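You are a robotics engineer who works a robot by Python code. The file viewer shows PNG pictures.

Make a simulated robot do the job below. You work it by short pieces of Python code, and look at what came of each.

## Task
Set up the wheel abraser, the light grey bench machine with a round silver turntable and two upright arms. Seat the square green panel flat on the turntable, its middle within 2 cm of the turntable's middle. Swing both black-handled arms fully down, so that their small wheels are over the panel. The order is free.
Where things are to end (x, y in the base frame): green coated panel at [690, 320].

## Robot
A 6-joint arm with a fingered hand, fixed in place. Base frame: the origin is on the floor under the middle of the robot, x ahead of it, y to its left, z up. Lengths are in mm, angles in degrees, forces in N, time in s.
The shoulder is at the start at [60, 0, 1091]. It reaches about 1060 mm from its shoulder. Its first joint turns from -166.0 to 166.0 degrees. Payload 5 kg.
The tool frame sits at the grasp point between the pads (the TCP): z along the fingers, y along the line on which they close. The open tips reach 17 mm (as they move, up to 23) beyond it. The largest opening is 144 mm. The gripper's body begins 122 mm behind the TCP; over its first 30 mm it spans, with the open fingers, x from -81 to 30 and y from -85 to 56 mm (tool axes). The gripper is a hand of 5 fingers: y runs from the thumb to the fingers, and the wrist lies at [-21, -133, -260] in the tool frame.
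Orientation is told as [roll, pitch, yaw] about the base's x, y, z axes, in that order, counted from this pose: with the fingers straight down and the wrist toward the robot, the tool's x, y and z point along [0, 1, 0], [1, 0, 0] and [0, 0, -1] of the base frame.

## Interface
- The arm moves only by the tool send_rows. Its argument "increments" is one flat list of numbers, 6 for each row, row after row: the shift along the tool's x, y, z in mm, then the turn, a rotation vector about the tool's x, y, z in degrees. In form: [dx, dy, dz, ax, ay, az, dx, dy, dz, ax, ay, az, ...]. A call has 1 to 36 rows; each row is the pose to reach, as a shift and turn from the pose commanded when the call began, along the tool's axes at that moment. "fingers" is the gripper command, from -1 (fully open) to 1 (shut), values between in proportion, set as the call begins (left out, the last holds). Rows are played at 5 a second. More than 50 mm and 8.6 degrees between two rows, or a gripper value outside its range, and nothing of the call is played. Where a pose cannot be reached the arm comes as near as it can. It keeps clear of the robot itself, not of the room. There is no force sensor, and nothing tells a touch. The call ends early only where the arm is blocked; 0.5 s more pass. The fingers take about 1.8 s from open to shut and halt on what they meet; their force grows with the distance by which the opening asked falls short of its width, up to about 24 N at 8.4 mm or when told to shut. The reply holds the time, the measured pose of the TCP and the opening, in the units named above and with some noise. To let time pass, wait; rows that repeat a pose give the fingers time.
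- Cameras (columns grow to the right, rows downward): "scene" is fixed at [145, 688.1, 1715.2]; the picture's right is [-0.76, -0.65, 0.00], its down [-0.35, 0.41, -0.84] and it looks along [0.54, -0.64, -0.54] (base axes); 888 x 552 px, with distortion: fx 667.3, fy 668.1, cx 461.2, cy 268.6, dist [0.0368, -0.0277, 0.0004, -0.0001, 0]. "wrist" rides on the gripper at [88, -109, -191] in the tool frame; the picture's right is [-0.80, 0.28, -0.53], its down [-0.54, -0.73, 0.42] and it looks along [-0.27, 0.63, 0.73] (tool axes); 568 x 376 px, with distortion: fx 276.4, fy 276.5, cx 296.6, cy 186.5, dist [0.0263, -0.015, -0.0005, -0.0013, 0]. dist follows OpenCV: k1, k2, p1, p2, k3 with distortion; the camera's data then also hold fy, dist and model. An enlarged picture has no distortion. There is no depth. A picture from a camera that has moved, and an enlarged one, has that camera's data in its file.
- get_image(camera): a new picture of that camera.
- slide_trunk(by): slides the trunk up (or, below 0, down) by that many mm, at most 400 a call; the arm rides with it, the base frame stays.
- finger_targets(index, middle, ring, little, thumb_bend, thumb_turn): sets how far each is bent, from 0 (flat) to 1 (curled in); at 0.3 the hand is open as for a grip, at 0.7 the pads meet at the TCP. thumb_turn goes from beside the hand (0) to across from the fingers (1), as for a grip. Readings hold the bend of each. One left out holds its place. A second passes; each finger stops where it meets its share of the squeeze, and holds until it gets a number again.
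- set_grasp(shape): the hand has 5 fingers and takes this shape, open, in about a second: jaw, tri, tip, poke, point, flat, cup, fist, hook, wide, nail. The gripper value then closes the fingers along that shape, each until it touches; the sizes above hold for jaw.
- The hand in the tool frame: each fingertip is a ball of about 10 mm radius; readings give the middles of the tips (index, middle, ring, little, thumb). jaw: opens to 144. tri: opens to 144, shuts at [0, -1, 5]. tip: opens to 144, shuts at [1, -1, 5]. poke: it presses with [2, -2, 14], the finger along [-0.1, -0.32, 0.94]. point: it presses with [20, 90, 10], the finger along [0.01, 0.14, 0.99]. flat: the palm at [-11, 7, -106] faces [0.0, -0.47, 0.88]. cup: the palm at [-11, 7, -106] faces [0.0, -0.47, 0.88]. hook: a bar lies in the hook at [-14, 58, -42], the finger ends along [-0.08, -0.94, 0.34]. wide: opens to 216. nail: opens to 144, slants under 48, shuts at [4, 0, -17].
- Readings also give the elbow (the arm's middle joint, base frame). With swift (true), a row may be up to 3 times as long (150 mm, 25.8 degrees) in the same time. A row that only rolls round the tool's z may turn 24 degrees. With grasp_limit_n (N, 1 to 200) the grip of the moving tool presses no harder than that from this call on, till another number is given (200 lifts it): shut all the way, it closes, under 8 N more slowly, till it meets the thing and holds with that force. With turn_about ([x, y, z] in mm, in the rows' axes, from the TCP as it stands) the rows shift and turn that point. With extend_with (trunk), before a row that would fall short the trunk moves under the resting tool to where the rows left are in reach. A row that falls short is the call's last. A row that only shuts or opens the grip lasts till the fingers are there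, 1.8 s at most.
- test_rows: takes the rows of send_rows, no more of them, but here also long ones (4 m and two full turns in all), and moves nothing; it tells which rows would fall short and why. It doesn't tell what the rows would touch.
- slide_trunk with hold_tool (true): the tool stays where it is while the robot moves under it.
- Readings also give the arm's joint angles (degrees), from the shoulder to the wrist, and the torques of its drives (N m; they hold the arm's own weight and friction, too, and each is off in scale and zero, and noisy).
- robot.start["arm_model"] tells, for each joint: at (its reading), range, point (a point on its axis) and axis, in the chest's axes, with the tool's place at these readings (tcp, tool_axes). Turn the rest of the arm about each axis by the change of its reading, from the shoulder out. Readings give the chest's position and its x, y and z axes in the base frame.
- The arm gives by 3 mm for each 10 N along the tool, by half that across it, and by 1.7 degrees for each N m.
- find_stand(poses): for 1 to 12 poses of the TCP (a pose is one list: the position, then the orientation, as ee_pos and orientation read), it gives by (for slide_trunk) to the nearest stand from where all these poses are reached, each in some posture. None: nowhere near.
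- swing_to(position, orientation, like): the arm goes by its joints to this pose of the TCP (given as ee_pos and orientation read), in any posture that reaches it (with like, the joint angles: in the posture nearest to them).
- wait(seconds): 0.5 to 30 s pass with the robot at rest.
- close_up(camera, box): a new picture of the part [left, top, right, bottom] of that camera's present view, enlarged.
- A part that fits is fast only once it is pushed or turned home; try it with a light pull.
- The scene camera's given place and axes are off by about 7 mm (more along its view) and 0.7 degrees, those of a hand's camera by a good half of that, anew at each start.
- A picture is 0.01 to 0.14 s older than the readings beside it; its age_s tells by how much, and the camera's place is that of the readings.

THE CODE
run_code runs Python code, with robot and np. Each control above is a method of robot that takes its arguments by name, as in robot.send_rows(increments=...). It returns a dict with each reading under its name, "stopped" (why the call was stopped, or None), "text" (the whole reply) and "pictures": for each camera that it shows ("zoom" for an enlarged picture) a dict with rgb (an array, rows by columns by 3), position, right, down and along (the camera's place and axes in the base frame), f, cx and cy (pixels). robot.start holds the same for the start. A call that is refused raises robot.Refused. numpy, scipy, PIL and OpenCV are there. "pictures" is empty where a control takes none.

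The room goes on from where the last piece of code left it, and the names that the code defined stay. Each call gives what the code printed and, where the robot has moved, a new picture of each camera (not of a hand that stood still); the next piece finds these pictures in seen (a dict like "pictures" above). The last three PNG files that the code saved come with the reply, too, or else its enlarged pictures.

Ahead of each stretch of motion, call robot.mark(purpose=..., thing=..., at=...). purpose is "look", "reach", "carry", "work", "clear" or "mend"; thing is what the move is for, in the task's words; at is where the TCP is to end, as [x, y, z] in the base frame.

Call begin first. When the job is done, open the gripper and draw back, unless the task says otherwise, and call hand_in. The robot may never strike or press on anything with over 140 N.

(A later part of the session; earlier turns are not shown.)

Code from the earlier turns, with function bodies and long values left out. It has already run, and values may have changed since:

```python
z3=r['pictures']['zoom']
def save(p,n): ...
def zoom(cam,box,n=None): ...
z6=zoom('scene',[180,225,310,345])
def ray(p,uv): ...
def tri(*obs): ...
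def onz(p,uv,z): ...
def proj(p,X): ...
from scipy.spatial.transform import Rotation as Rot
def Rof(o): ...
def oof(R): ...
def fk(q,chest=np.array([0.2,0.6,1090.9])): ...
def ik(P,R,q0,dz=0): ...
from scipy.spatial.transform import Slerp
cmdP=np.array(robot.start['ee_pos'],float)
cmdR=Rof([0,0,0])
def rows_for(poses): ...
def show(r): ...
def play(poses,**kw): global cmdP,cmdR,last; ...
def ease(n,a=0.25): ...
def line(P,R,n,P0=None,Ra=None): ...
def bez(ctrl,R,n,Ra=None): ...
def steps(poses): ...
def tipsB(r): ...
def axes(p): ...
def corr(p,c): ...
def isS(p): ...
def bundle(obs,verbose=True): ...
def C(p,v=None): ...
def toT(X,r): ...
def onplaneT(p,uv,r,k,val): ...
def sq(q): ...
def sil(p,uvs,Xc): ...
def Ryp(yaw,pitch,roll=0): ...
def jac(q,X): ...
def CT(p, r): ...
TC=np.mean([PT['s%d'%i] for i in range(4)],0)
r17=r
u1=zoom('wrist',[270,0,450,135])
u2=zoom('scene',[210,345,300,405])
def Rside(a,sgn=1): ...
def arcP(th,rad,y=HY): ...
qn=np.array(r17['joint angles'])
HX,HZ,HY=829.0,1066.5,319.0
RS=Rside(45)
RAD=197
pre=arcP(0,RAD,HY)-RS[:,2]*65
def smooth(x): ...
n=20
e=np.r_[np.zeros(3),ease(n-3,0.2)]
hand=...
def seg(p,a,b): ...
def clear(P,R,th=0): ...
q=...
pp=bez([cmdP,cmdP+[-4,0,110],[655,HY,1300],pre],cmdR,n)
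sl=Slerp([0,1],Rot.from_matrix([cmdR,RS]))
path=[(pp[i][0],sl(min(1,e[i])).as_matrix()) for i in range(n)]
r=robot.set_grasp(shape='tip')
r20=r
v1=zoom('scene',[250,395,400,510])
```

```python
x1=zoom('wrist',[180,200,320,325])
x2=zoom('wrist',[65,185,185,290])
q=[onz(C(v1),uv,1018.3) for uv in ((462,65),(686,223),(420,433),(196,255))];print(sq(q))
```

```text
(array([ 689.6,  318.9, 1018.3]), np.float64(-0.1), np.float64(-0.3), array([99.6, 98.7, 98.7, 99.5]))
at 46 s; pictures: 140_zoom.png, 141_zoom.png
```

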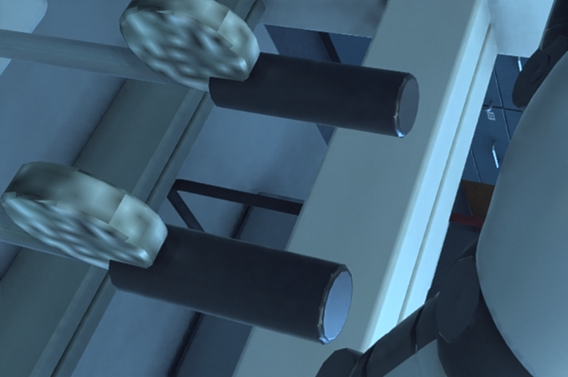

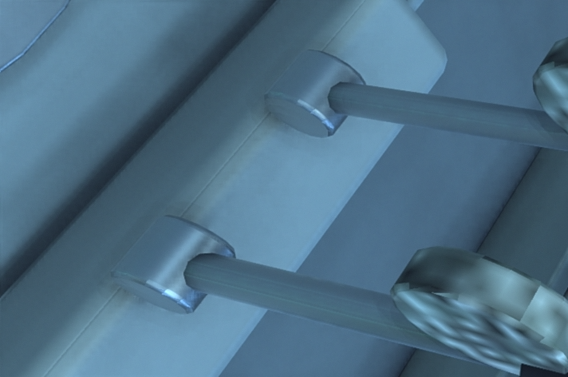

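```python
for W1_,W2_ in ((CT(x1,r20),CT(x2,r20)),(C(x1),C(x2))):
    print('topL',tri((C(z6),(265,148)),(W1_,(408,105))),'topR',tri((C(z6),(481,50)),(W1_,(337,304))))
    print('hL',tri((C(u2),(287,395)),(W2_,(314,93)),(CT(u1,r17),(181,282))),'hR',tri((C(z3),(513,357)),(W2_,(173,263))))
for uv in ((410,72),(402,138)):
    o,d=ray(CT(x1,r20),uv);X=np.array([829,354,1283]);print(np.linalg.norm(np.cross(X-o,d)))
```

```text
topL (array([ 828.8,  353.7, 1285.8]), [0.5, 0.5]) topR (array([ 828.9,  283.5, 1285.6]), [0.6, 0.6])
hL (array([ 829. ,  353.7, 1066.6]), [0.7, 0.5, 1.0]) hR (array([ 829.2,  283.8, 1065.9]), [0.2, 0.2])
topL (array([ 829.1,  353.5, 1285.2]), [0.2, 0.2]) topR (array([ 828.9,  283.5, 1285.3]), [0.2, 0.2])
hL (array([ 828.8,  353.8, 1066.8]), [0.7, 0.4, 0.9]) hR (array([ 828.8,  284.2, 1066.5]), [0.0, 0.0])
11.212572273686941
12.052886876807113
at 46 s; pictures: none, as the robot has not moved
```

```python
HX,HZ,HY=829.0,1066.4,318.8
OFF=np.array([-1.0,0,-1.5])
def tcpA(th): return arcP(th,RAD,HY)-RS[:,2]*4.7+OFF
robot.mark(purpose='reach',thing='black-handled arms',at=[float(x) for x in tcpA(0)])
r=play(line(tcpA(0),RS,6),fingers=-0.55);r21=r
print(tipsB(r))
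T=tipsB(r)
if abs(T[0][0]-829)<3.5 and abs(T[4][0]-829)<3.5 and not r['stopped']:
    r=play([(cmdP,cmdR)]*4,fingers=1.0,grasp_limit_n=18);r22=r
    print(tipsB(r))
y1=zoom('scene',[170,200,330,345])
y2=zoom('wrist',[200,150,380,350])
```

```text
stopped None
clock 47.8
ee_pos [826.4, 319.4, 1265.4]
orientation [-44.7, 0.1, 90.1]
finger_gap 109.4
bend [0.39, 0.93, 0.95, 0.96, 0.4, 0.99]
fingertips [[0.2, 66.6, 5.2], [-11.7, -5.7, -67.7], [-35.7, -9.4, -78.7], [-51.0, -11.0, -88.3], [-0.3, -66.5, 4.0]]
joint angles [-17.2, 32.7, 0.0, 48.8, 15.4, 60.2, -113.8]
joint torques [-1.13, -30.94, 0.88, -17.45, 1.64, -1.48, 0.08]
chest position [1.3, 1.7, 1090.1]
[[ 829.8  386.  1261.4]
 [ 787.1  313.7 1321.8]
 [ 796.4  310.1 1346.5]
 [ 800.6  308.5 1364.1]
 [ 829.5  252.9 1262.9]]
stopped None
clock 53.7
ee_pos [826.5, 319.5, 1265.4]
orientation [-44.8, 0.0, 90.0]
finger_gap 86.1
bend [0.45, 1.0, 1.0, 1.0, 0.46, 0.99]
fingertips [[0.2, 54.0, 6.1], [-11.9, -2.8, -83.0], [-35.9, -6.0, -92.7], [-52.0, -7.8, -100.0], [0.6, -54.4, 3.9]]
joint angles [-17.2, 32.6, 0.0, 48.9, 15.5, 60.0, -113.9]
joint torques [1.33, -29.67, 1.06, -17.17, 0.95, -1.49, 0.04]
chest position [1.1, 1.9, 1090.1]
[[ 830.7  373.5 1260.9]
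 [ 776.5  316.7 1332.7]
 [ 786.7  313.5 1356.5]
 [ 792.9  311.7 1373. ]
 [ 828.8  265.1 1262.2]]
at 54 s; pictures: scene, wrist, 144_zoom.png, 145_zoom.png
```

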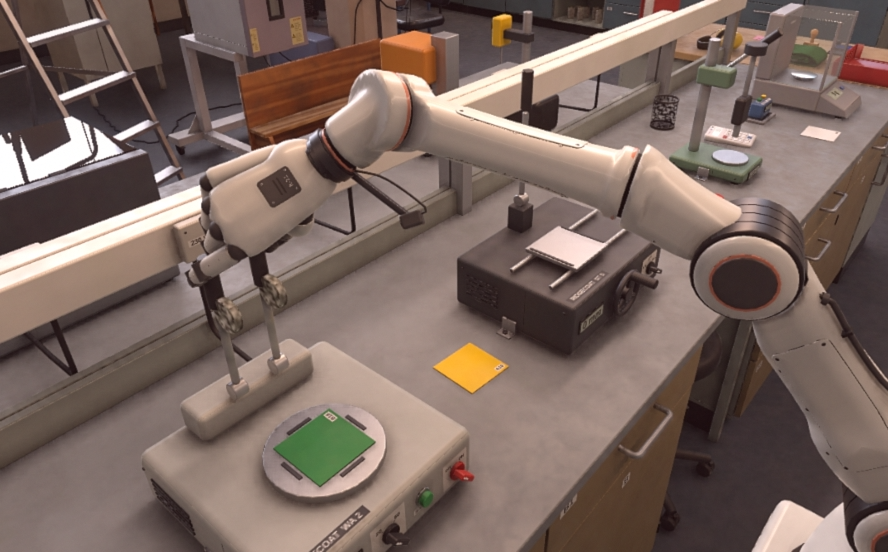

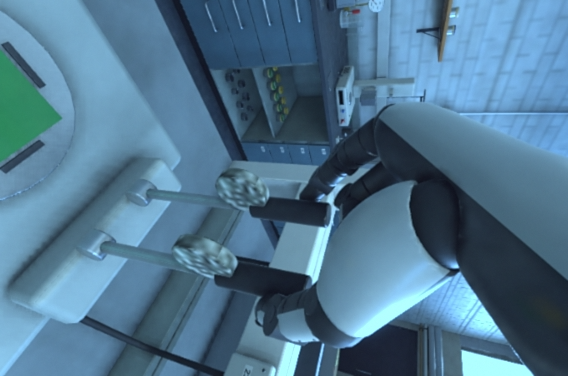

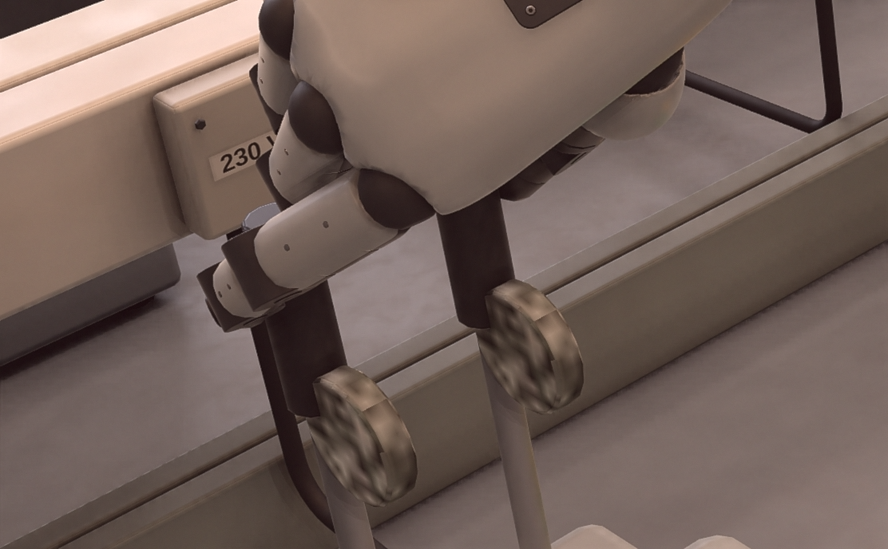

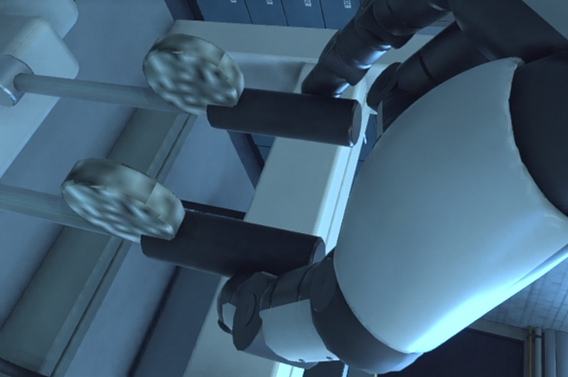

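```python
RAD=195.3
OFF=cmdP-(arcP(0,RAD,HY)-RS[:,2]*4.7);print(OFF)
robot.mark(purpose='work',thing='black-handled arms',at=[float(x) for x in tcpA(90)])
r=play([(tcpA(t),RS) for t in (1.2,4.5,9.5,15,20,23.7,25)]);r23=r
print(tipsB(r))
aa=zoom('scene',[170,220,370,420])
bb=zoom('wrist',[60,130,380,350])
```

```text
[-1.   0.   0.2]
stopped None
clock 56.1
ee_pos [743.0, 319.5, 1247.8]
orientation [-45.1, 0.1, 90.2]
finger_gap 85.2
bend [0.46, 1.0, 1.0, 1.0, 0.47, 0.99]
fingertips [[-0.3, 52.4, 5.8], [-11.9, -2.8, -83.0], [-35.9, -6.0, -92.7], [-52.0, -7.8, -100.0], [1.4, -53.6, 3.7]]
joint angles [-19.8, 16.0, 0.0, 75.6, 22.0, 48.2, -115.0]
joint torques [-0.07, -24.67, 1.04, -17.75, 1.46, -1.27, 0.14]
chest position [0.8, 1.6, 1090.0]
[[ 747.1  371.9 1243.8]
 [ 692.6  316.6 1314.8]
 [ 702.7  313.5 1338.7]
 [ 708.9  311.8 1355.2]
 [ 744.8  265.9 1244.3]]
at 56 s; pictures: scene, wrist, 148_zoom.png, 149_zoom.png
```

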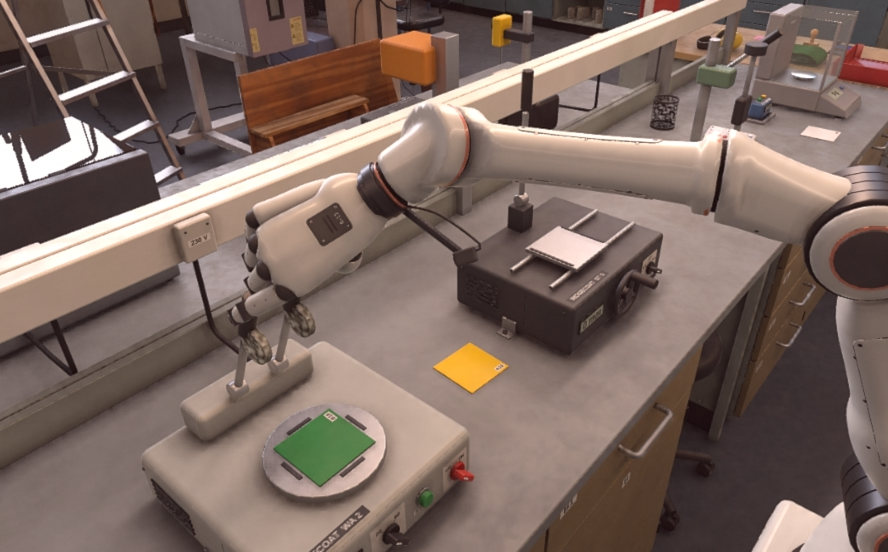

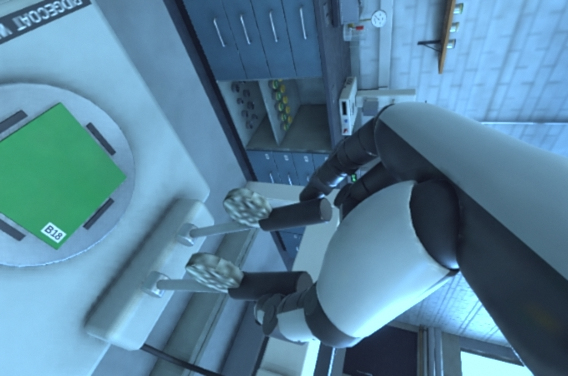

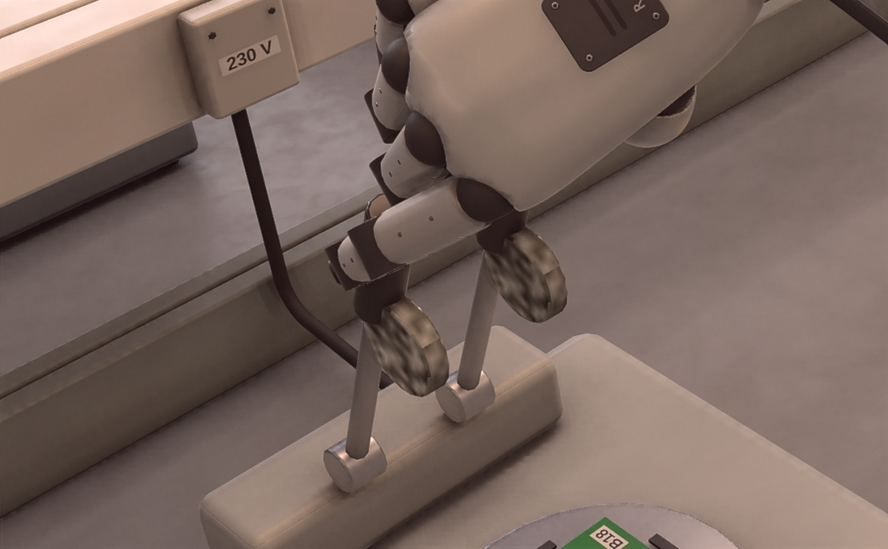

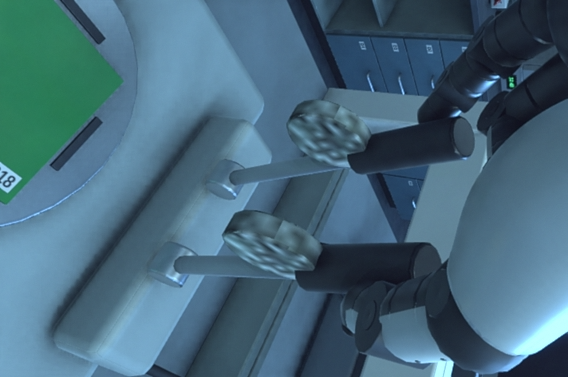

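```python
def ang(p,uv,y):
    o,d=ray(p,uv);X=o+d*(y-o[1])/d[1];return X,round(np.degrees(np.arctan2(HX-X[0],X[2]-HZ)),1),round(np.hypot(HX-X[0],X[2]-HZ),1)
print(ang(CT(bb,r23),(464,138),353.6),ang(CT(bb,r23),(428,263),283.6))
print(ang(C(aa),(370,330),353.6),ang(C(aa),(489,260),283.6))
for t in tipsB(r23)[[0,4]]: print(np.degrees(np.arctan2(HX-t[0],t[2]-HZ)),np.hypot(HX-t[0],t[2]-HZ))
ths=25+(86-25)*ease(13,0.22)
path=[(tcpA(t),RS) for t in ths];print(ths,steps(path))
print(robot.test_rows(increments=rows_for(path+[(tcpA(93),RS)]))['text'])
```

```text
(array([ 738. ,  353.6, 1266.7]), np.float64(24.4), np.float64(220.0)) (array([ 730.6,  283.6, 1268.5]), np.float64(26.0), np.float64(224.8))
(array([ 782.8,  353.6, 1176.6]), np.float64(22.7), np.float64(119.5)) (array([ 783.1,  283.6, 1177.7]), np.float64(22.4), np.float64(120.4))
24.768057864865234 195.4017763671989
25.32420502351091 196.80249470888572
[26.1 29.2 34.5 40.5 46.5 52.5 58.5 64.5 70.5 76.5 81.8 84.9 86. ] (np.float64(20.482305354430725), np.float64(0.0))
every row is in reach
fingertips at the last pose, as now bent (base frame): [[635.0, 372.0, 1056.0], [580.0, 316.0, 1128.0], [590.0, 313.0, 1152.0], [597.0, 311.0, 1168.0], [633.0, 265.0, 1057.0]]
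at 59 s; pictures: scene, wrist
```

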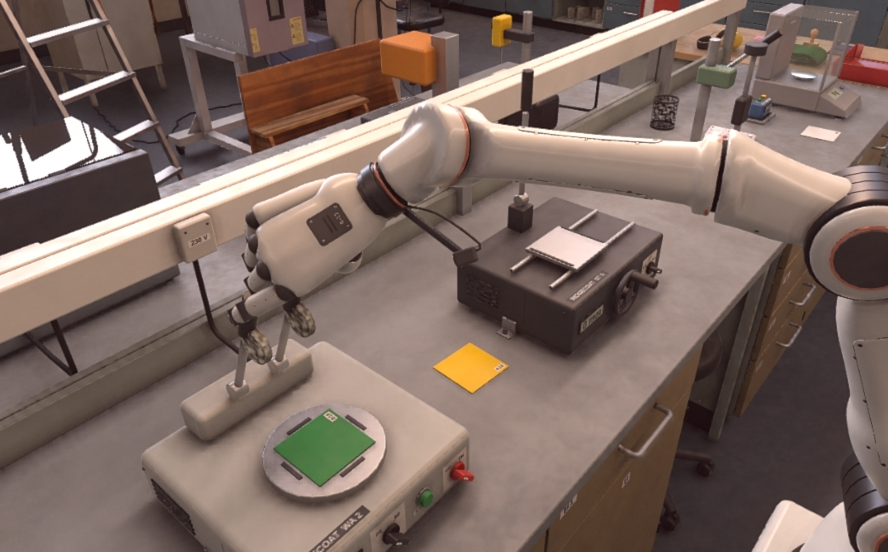

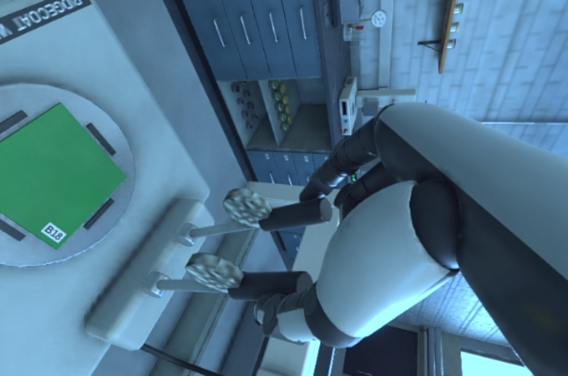

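```python
ths=25+(87-25)*ease(14,0.25)
robot.mark(purpose='work',thing='black-handled arms',at=[float(x) for x in tcpA(90)])
r=play([(tcpA(t),RS) for t in ths]);r24=r
print(tipsB(r))
for t in tipsB(r)[[0,4]]: print(np.degrees(np.arctan2(HX-t[0],t[2]-HZ)),np.hypot(HX-t[0],t[2]-HZ))
cc=zoom('scene',[215,340,415,500])
dd=zoom('wrist',[150,130,380,350])
```

```text
stopped None
clock 61.9
ee_pos [626.6, 319.9, 1082.5]
orientation [-45.3, 0.1, 90.4]
finger_gap 26.0
bend [0.72, 1.0, 1.0, 1.0, 0.64, 1.0]
fingertips [[3.0, 7.3, -0.1], [-11.4, -2.5, -83.8], [-35.9, -6.0, -92.7], [-52.0, -7.8, -100.0], [2.0, -10.1, -0.4]]
joint angles [-24.7, 3.3, 0.0, 115.0, 61.4, 23.3, -144.1]
joint torques [2.74, -17.89, 1.0, -19.06, 1.22, -1.54, 0.04]
chest position [-0.8, 1.1, 1089.5]
[[ 624.4  327.2 1080.4]
 [ 575.1  317.2 1149.6]
 [ 586.   313.8 1173.2]
 [ 592.2  312.  1189.8]
 [ 625.   309.8 1081.4]]
86.0791586107021 205.11221974728704
85.80138090829068 204.56955864273095
at 62 s; pictures: scene, wrist, 154_zoom.png, 155_zoom.png
```

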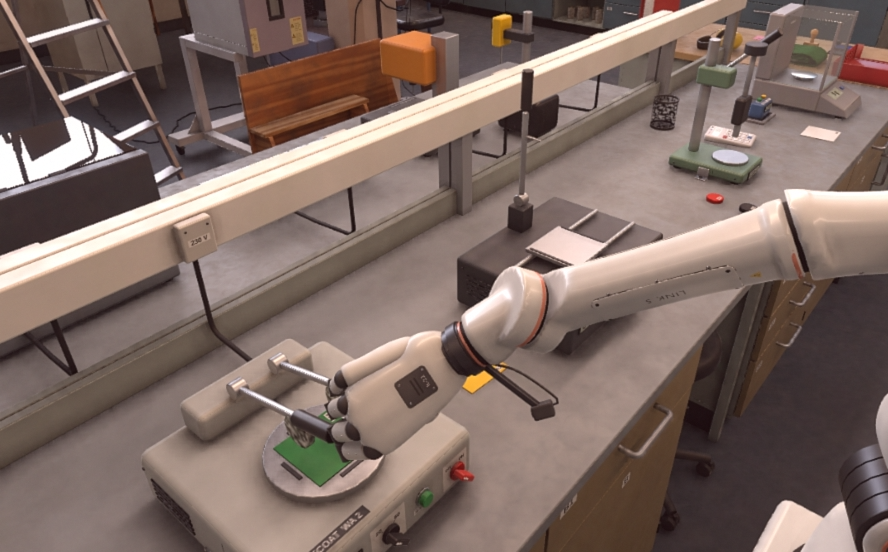

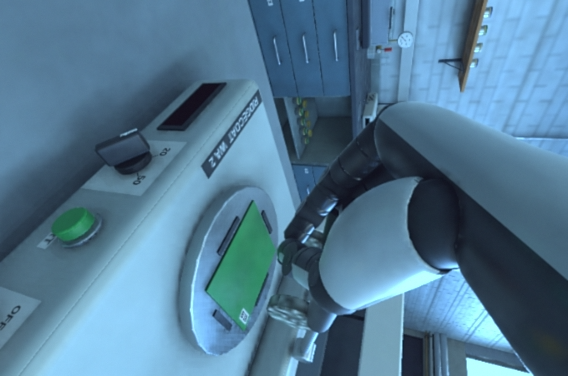

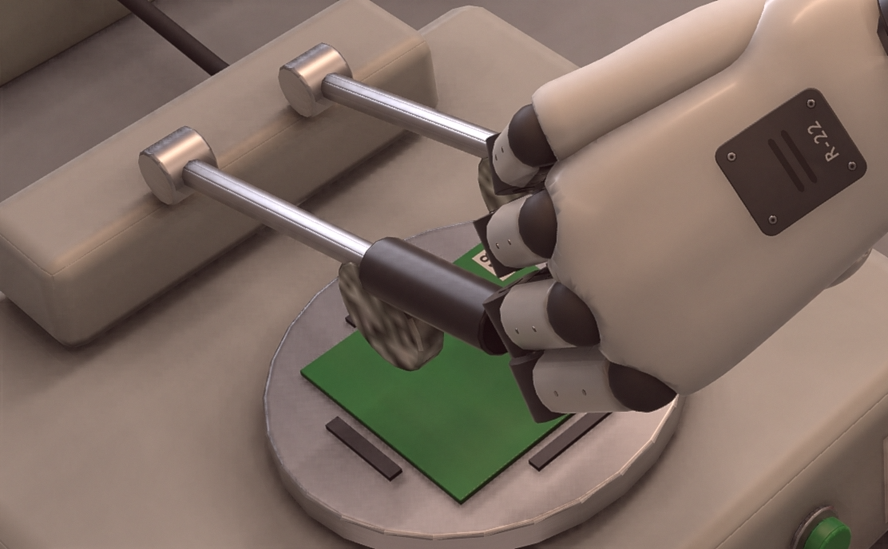

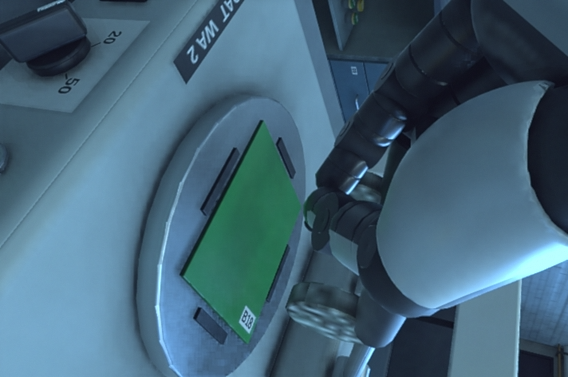

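```python
for uv in ((280,213),(360,252),(378,262),(480,315)): print('L',ang(C(cc),uv,353.6))
for uv in ((400,113),(490,146)): print('R',ang(C(cc),uv,283.6))
print('wheelL',ang(C(cc),(391,315),353.6))
ee=zoom('scene',[280,395,380,475])
ff=zoom('wrist',[255,215,350,345])
print(r24['joint torques'],r23['joint torques'])
```

```text
L (array([ 755.5,  353.6, 1084. ]), np.float64(76.5), np.float64(75.5))
L (array([ 702.5,  353.6, 1096.6]), np.float64(76.6), np.float64(130.0))
L (array([ 691.3,  353.6, 1098.6]), np.float64(76.8), np.float64(141.4))
L (array([ 630.8,  353.6, 1111.2]), np.float64(77.3), np.float64(203.2))
R (array([ 769.5,  283.6, 1080.4]), np.float64(76.8), np.float64(61.1))
R (array([ 709.7,  283.6, 1096.9]), np.float64(75.7), np.float64(123.2))
wheelL (array([ 689.3,  353.6, 1071.9]), np.float64(87.7), np.float64(139.8))
[2.74, -17.89, 1.0, -19.06, 1.22, -1.54, 0.04] [-0.07, -24.67, 1.04, -17.75, 1.46, -1.27, 0.14]
at 64 s; pictures: 157_zoom.png, 158_zoom.png
```

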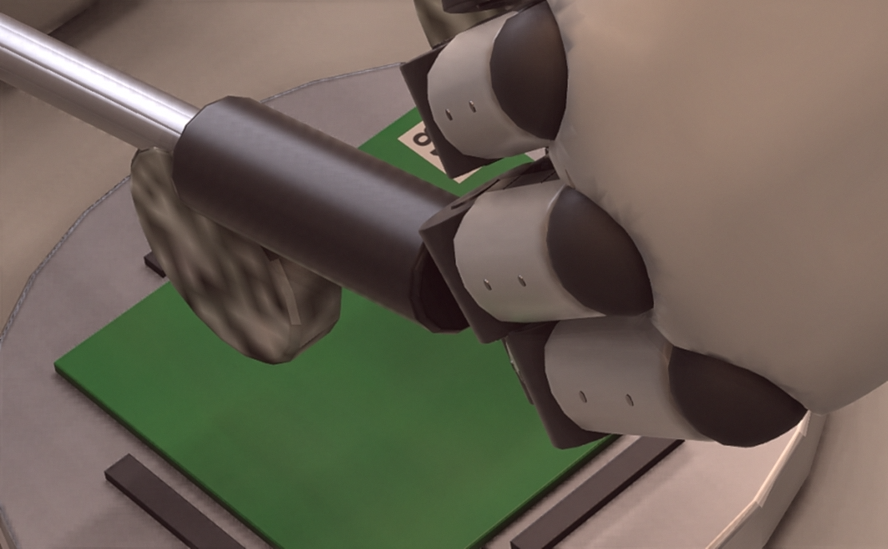

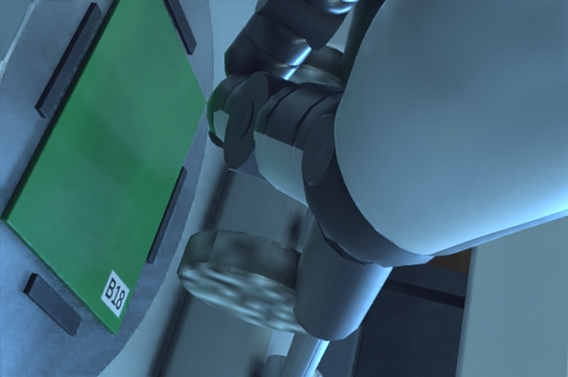

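```python
RP=Rside(70)
def pressP(th,h,rad=196):
    t=np.radians(th);return arcP(th,rad,HY)+h*np.array([np.cos(t),0,np.sin(t)])-RP[:,2]*5+np.array([-0.5,0,0])
tgt=pressP(76.7,36);print(tgt)
n2_=11
pp=bez([cmdP,cmdP+[-75,0,-4],[555,HY,1175],tgt+[-12,0,28],tgt],cmdR,n2_)
sl=Slerp([0,1],Rot.from_matrix([cmdR,RP]));e2_=np.r_[0,0,ease(n2_-2,0.25)]
path=[(pp[i][0],sl(min(1,e2_[i])).as_matrix()) for i in range(n2_)]
hand=np.array([[0,10,3,11],[0,37,6,12],[0,28,-13,14],[0,50,-14,14],[0,42,-45,14],[0,52,-46,14],[-6,45,-50,14],[0,-10,3,12],[0,-37,4,13],[0,-35,-22,15],[0,-50,-26,15],[5,-50,-70,20]],float)
q=np.array(r24['joint angles']);print(steps(path),clear(cmdP,cmdR,76.7))
for P,R in path:
    q,er=ik(P,R,q);print(P,oof(R),clear(P,R,76.7),q,er)
print(robot.test_rows(increments=rows_for(path+[(pressP(92,22),RP)]))['text'])
```

```text
[ 644.3  318.8 1151.2]
(np.float64(20.39163783480243), np.float64(3.6885245901639347)) -6
[ 625.9  318.8 1080. ] [-45.   0.  90.] -4 [ -25.1    3.3    0.   115.4   61.8   22.4 -143.6] 0.0
[ 614.7  318.8 1081. ] [-45.   0.  90.] 0 [ -25.7    1.7    0.   117.1   61.9   21.7 -143. ] 0.0
[ 597.3  318.8 1087.4] [-44.2   0.   90. ] 9 [ -26.6   -0.9    0.   118.7   57.1   22.  -137.3] 0.0
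[ 583.1  318.8 1102.1] [-41.7   0.   90. ] 10 [ -26.9   -3.     0.   117.7   45.7   25.5 -125.8] 0.0
[ 578.1  318.8 1121.8] [-38.   0.  90.] 10 [ -26.4   -3.2    0.   113.6   34.8   32.4 -116.2] 0.0
[ 583.1  318.8 1141.5] [-34.3   0.   90. ] 12 [ -25.2   -1.4    0.   107.7   27.8   40.3 -111.2] 0.0
[ 596.6  318.8 1156.8] [-30.7   0.   90. ] 15 [ -23.7    2.1    0.   100.6   23.2   48.2 -109. ] 0.0
[ 615.6  318.8 1164.2] [-27.   0.  90.] 19 [ -22.1    6.9    0.    92.9   20.1   55.4 -108.2] 0.0
[ 633.9  318.8 1161.5] [-23.3   0.   90. ] 20 [ -20.7   12.1    0.    86.1   18.    61.5 -108. ] 0.0
[ 642.5  318.8 1154.5] [-20.8   0.   90. ] 15 [ -20.    15.2    0.    82.6   17.1   64.8 -107.9] 0.0
[ 644.3  318.8 1151.2] [-20.   0.  90.] 12 [ -19.8   16.1    0.    81.7   16.9   65.7 -108. ] 0.0
every row is in reach
fingertips at the last pose, as now bent (base frame): [[630.0, 325.0, 1082.0], [614.0, 316.0, 1170.0], [633.0, 313.0, 1187.0], [646.0, 311.0, 1199.0], [630.0, 310.0, 1085.0]]
at 66 s; pictures: scene, wrist
```

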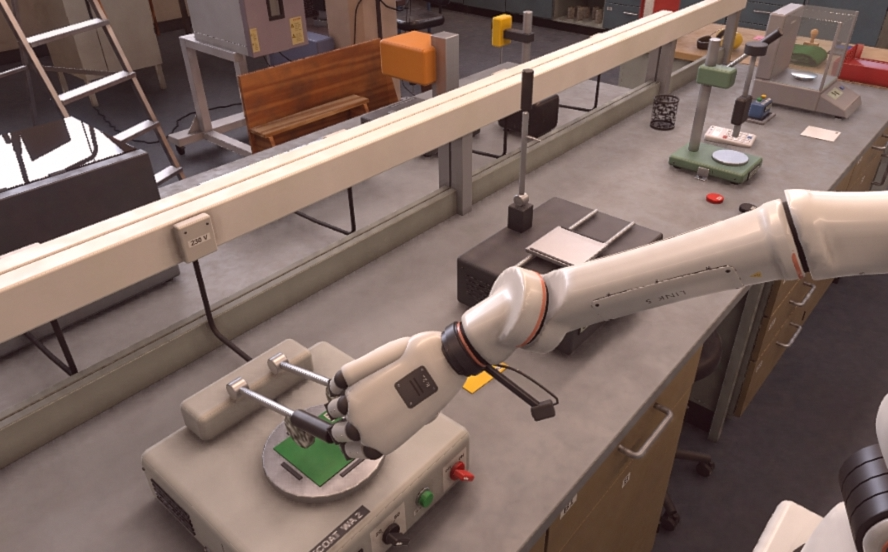

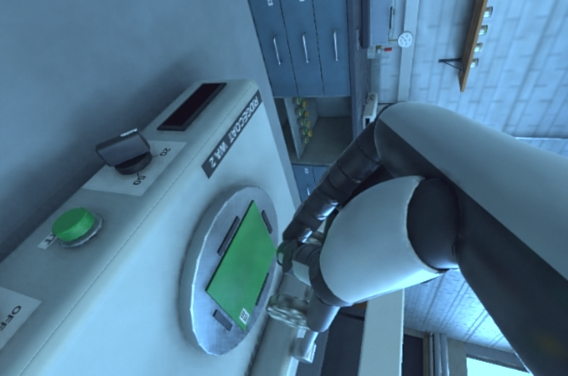

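```python
robot.mark(purpose='mend',thing='black-handled arms',at=[float(x) for x in tgt])
r=play(path,fingers=1-2*54/144);r25=r
print(tipsB(r))
gg=zoom('scene',[215,340,415,500])
hh=zoom('wrist',[170,130,380,360])
```

```text
stopped None
clock 69.3
ee_pos [645.1, 318.9, 1151.0]
orientation [-19.9, 0.2, 90.0]
finger_gap 55.1
bend [0.54, 0.93, 0.95, 0.96, 0.54, 1.0]
fingertips [[0.3, 36.7, 6.1], [-11.7, -5.0, -67.0], [-35.1, -10.2, -79.0], [-51.6, -12.0, -87.9], [0.1, -38.9, 3.8]]
joint angles [-19.7, 16.0, 0.0, 81.5, 16.5, 66.1, -107.9]
joint torques [-0.67, -24.55, 0.93, -17.11, 1.87, -0.58, 0.02]
chest position [0.7, 0.0, 1090.4]
[[ 646.9  355.6 1145. ]
 [ 633.3  314.1 1218. ]
 [ 651.2  309.  1237.3]
 [ 663.7  307.2 1251.3]
 [ 646.3  280.  1147.5]]
at 69 s; pictures: scene, wrist, 162_zoom.png, 163_zoom.png
```

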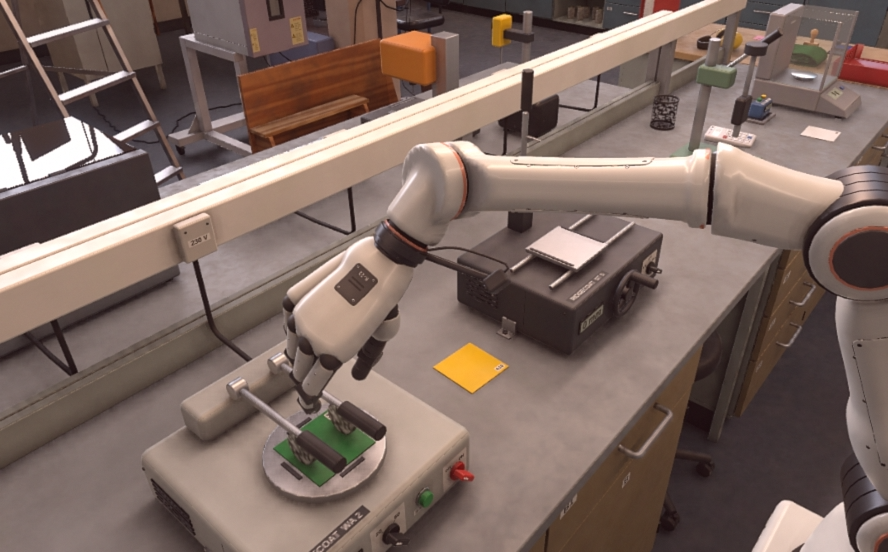

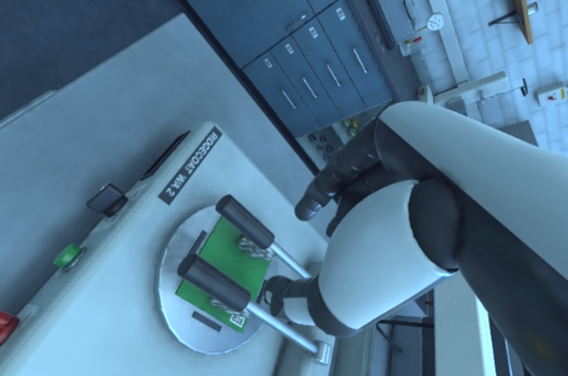

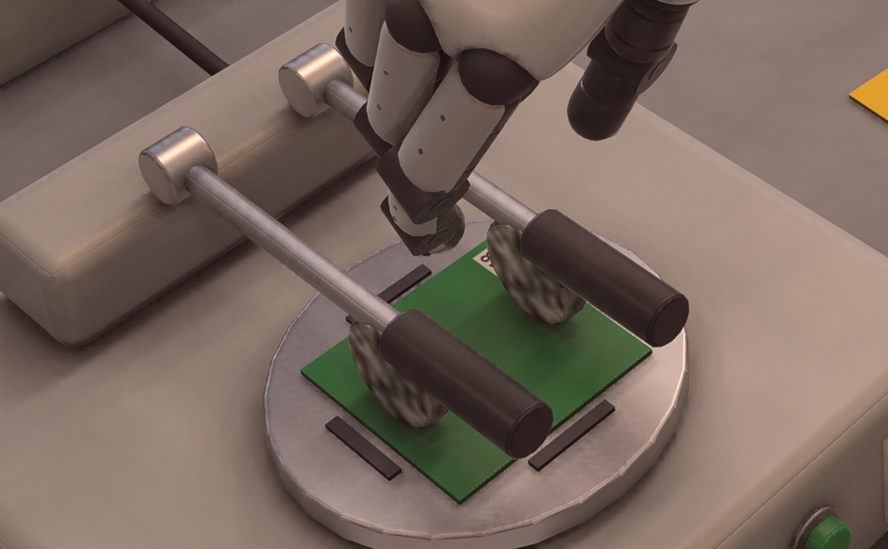

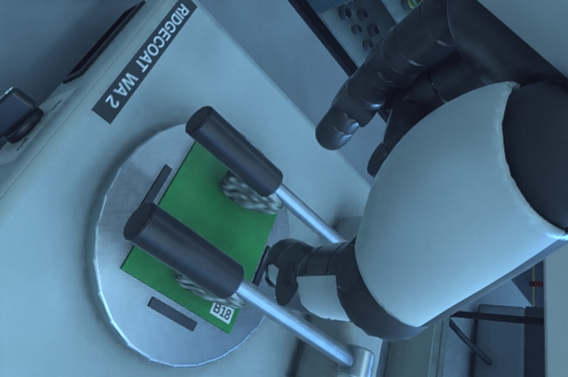

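```python
print('L',ang(C(gg),(531,432),353.6),'R',ang(C(gg),(670,321),283.6))
print('L',tri((C(gg),(531,432)),(CT(hh,r25),(199,120))),'R',tri((C(gg),(670,321)),(CT(hh,r25),(139,222))))
ii=zoom('scene',[275,400,395,490])
jj=zoom('wrist',[170,190,290,340])
kk=zoom('scene',[285,425,345,470])
```

```text
L (array([ 610.5,  353.6, 1064.9]), np.float64(90.4), np.float64(218.5)) R (array([ 610.1,  283.6, 1065.4]), np.float64(90.3), np.float64(218.9))
L (array([ 610.6,  354.2, 1066.1]), [0.8, 0.8]) R (array([ 610.9,  283.7, 1065.7]), [0.8, 0.8])
at 69 s; pictures: 165_zoom.png, 166_zoom.png, 167_zoom.png
```

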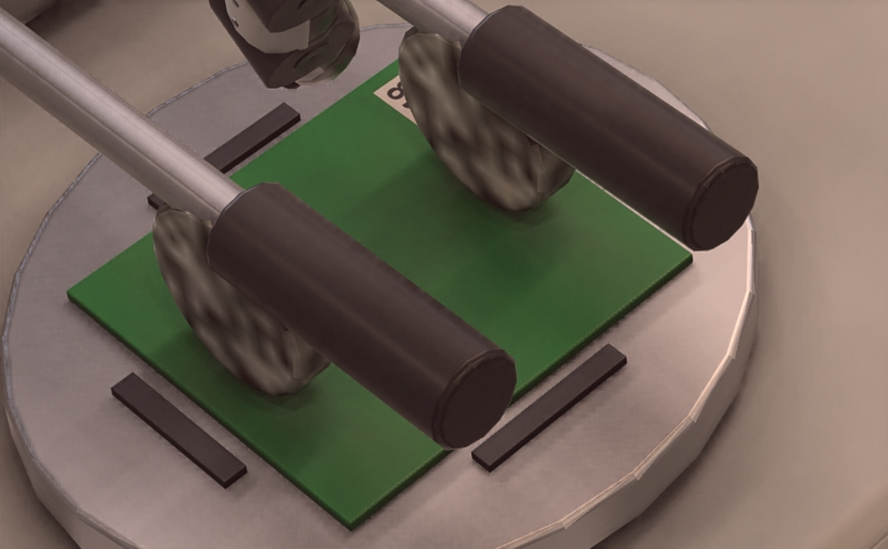

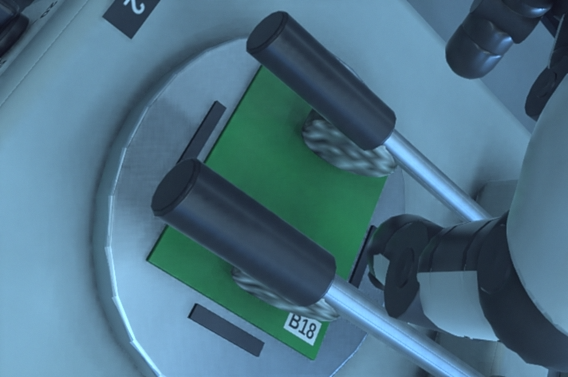

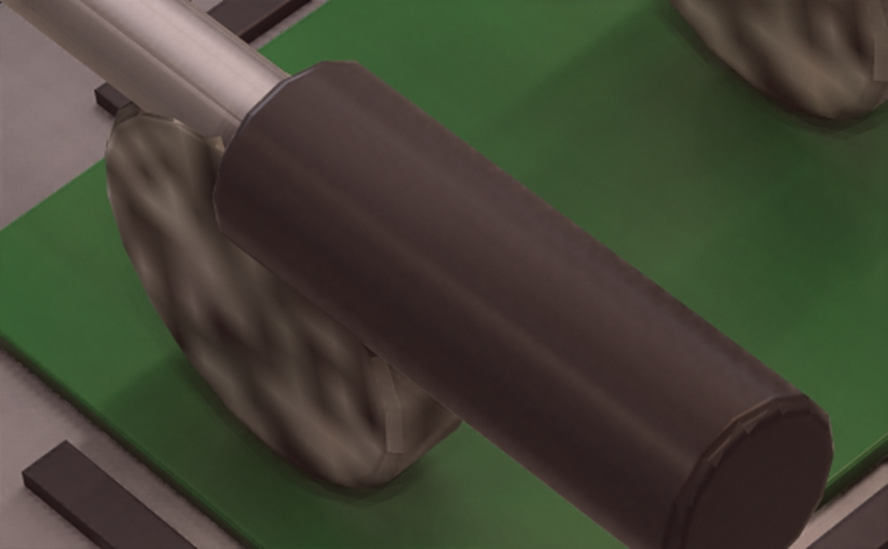

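```python
tgt=np.array([560,230,1260.])
robot.mark(purpose='clear',thing='black-handled arms',at=[float(x) for x in tgt])
path=bez([cmdP,cmdP+[-20,-5,70],tgt],RP,8);print(steps(path))
r=play(path,fingers=-1.0);r26=r
ll=zoom('scene',[215,340,415,510])
mm=zoom('scene',[340,430,500,552])
nn=zoom('scene',[350,310,530,410])
```

```text
(np.float64(28.497027377717842), np.float64(5.762740331561466e-15))
stopped None
clock 72.0
ee_pos [559.6, 230.9, 1261.3]
orientation [-20.1, 0.2, 90.0]
finger_gap 135.3
bend [0.32, 0.93, 0.95, 0.96, 0.32, 0.97]
fingertips [[-0.7, 77.2, 4.5], [-11.7, -5.0, -67.0], [-35.1, -10.2, -79.0], [-51.6, -12.0, -87.9], [-0.4, -82.7, 3.3]]
joint angles [-12.7, -0.8, 0.0, 86.7, 10.2, 82.8, -112.9]
joint torques [-0.9, -16.29, 0.92, -17.15, 1.91, -0.3, 0.07]
chest position [0.3, -0.2, 1090.4]
at 72 s; pictures: scene, wrist, 169_zoom.png, 170_zoom.png, 171_zoom.png
```

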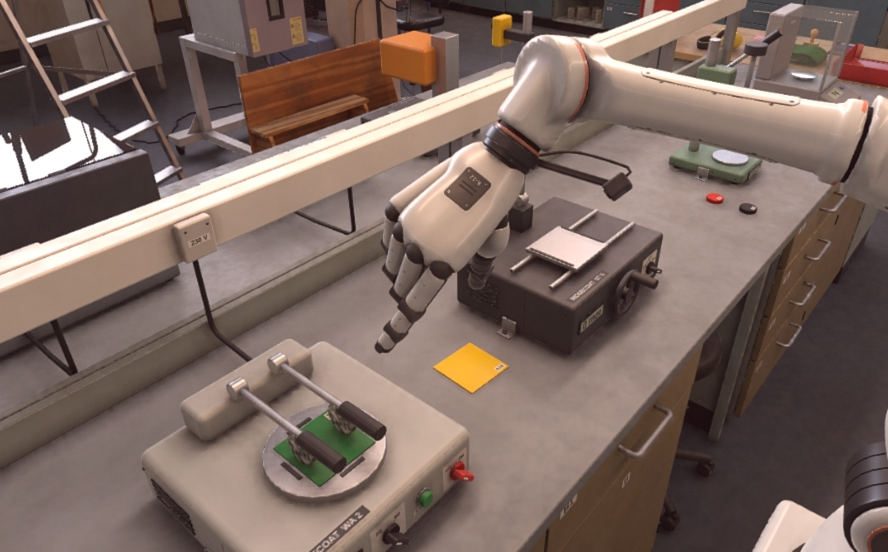

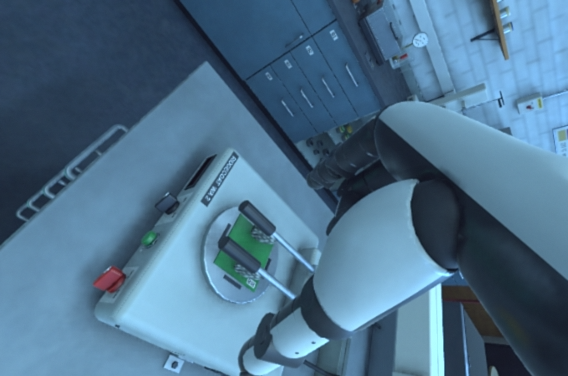

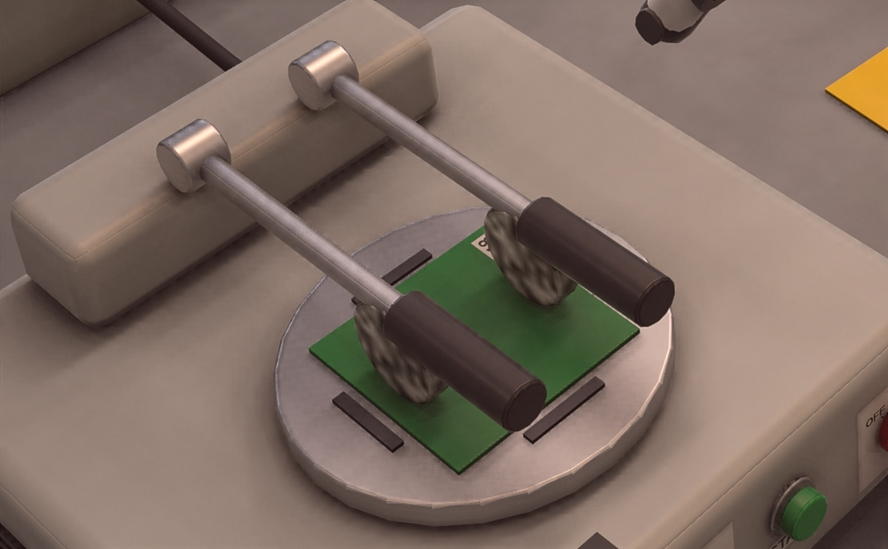

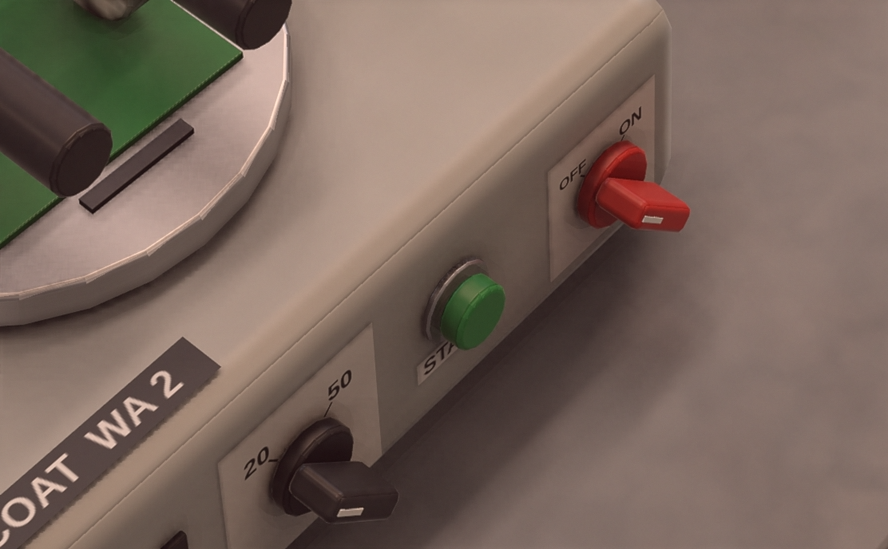

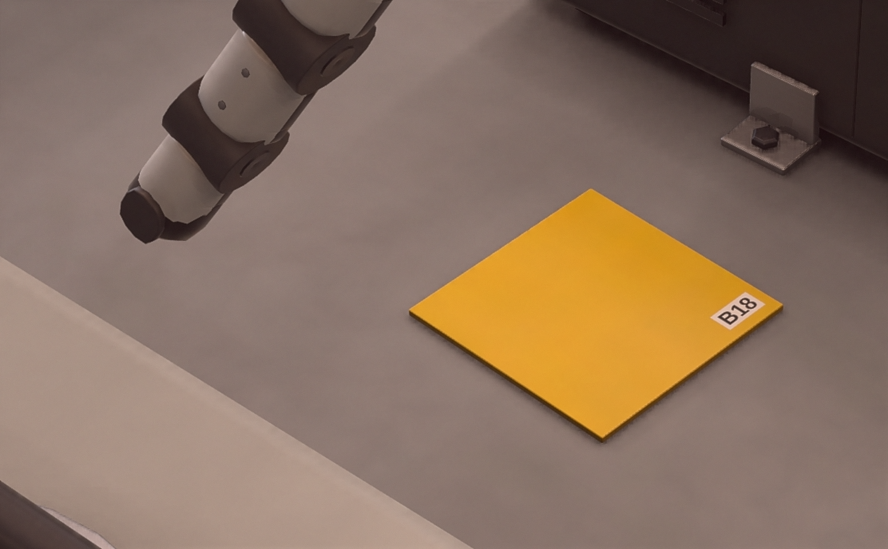

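```python
B_,C_,D_=[onz(C(ll),uv,1018.3) for uv in ((640,329),(459,471),(309,349))]
print('panel middle',(B_+D_)/2,'sides',np.linalg.norm(B_-C_),np.linalg.norm(C_-D_),'turntable',TC)
print(ang(C(ll),(526,407),353.6),ang(C(ll),(657,302),283.6))
```

```text
panel middle [ 689.4  318.9 1018.3] sides 98.99841189256665 99.04981053849465 turntable [ 689.8  318.7 1017.3]
(array([ 610.5,  353.6, 1064.8]), np.float64(90.4), np.float64(218.6)) (array([ 610. ,  283.6, 1065.7]), np.float64(90.2), np.float64(219.0))
at 72 s; pictures: none, as the robot has not moved
```

Request:
hand_in()

```text
Handed in.
```

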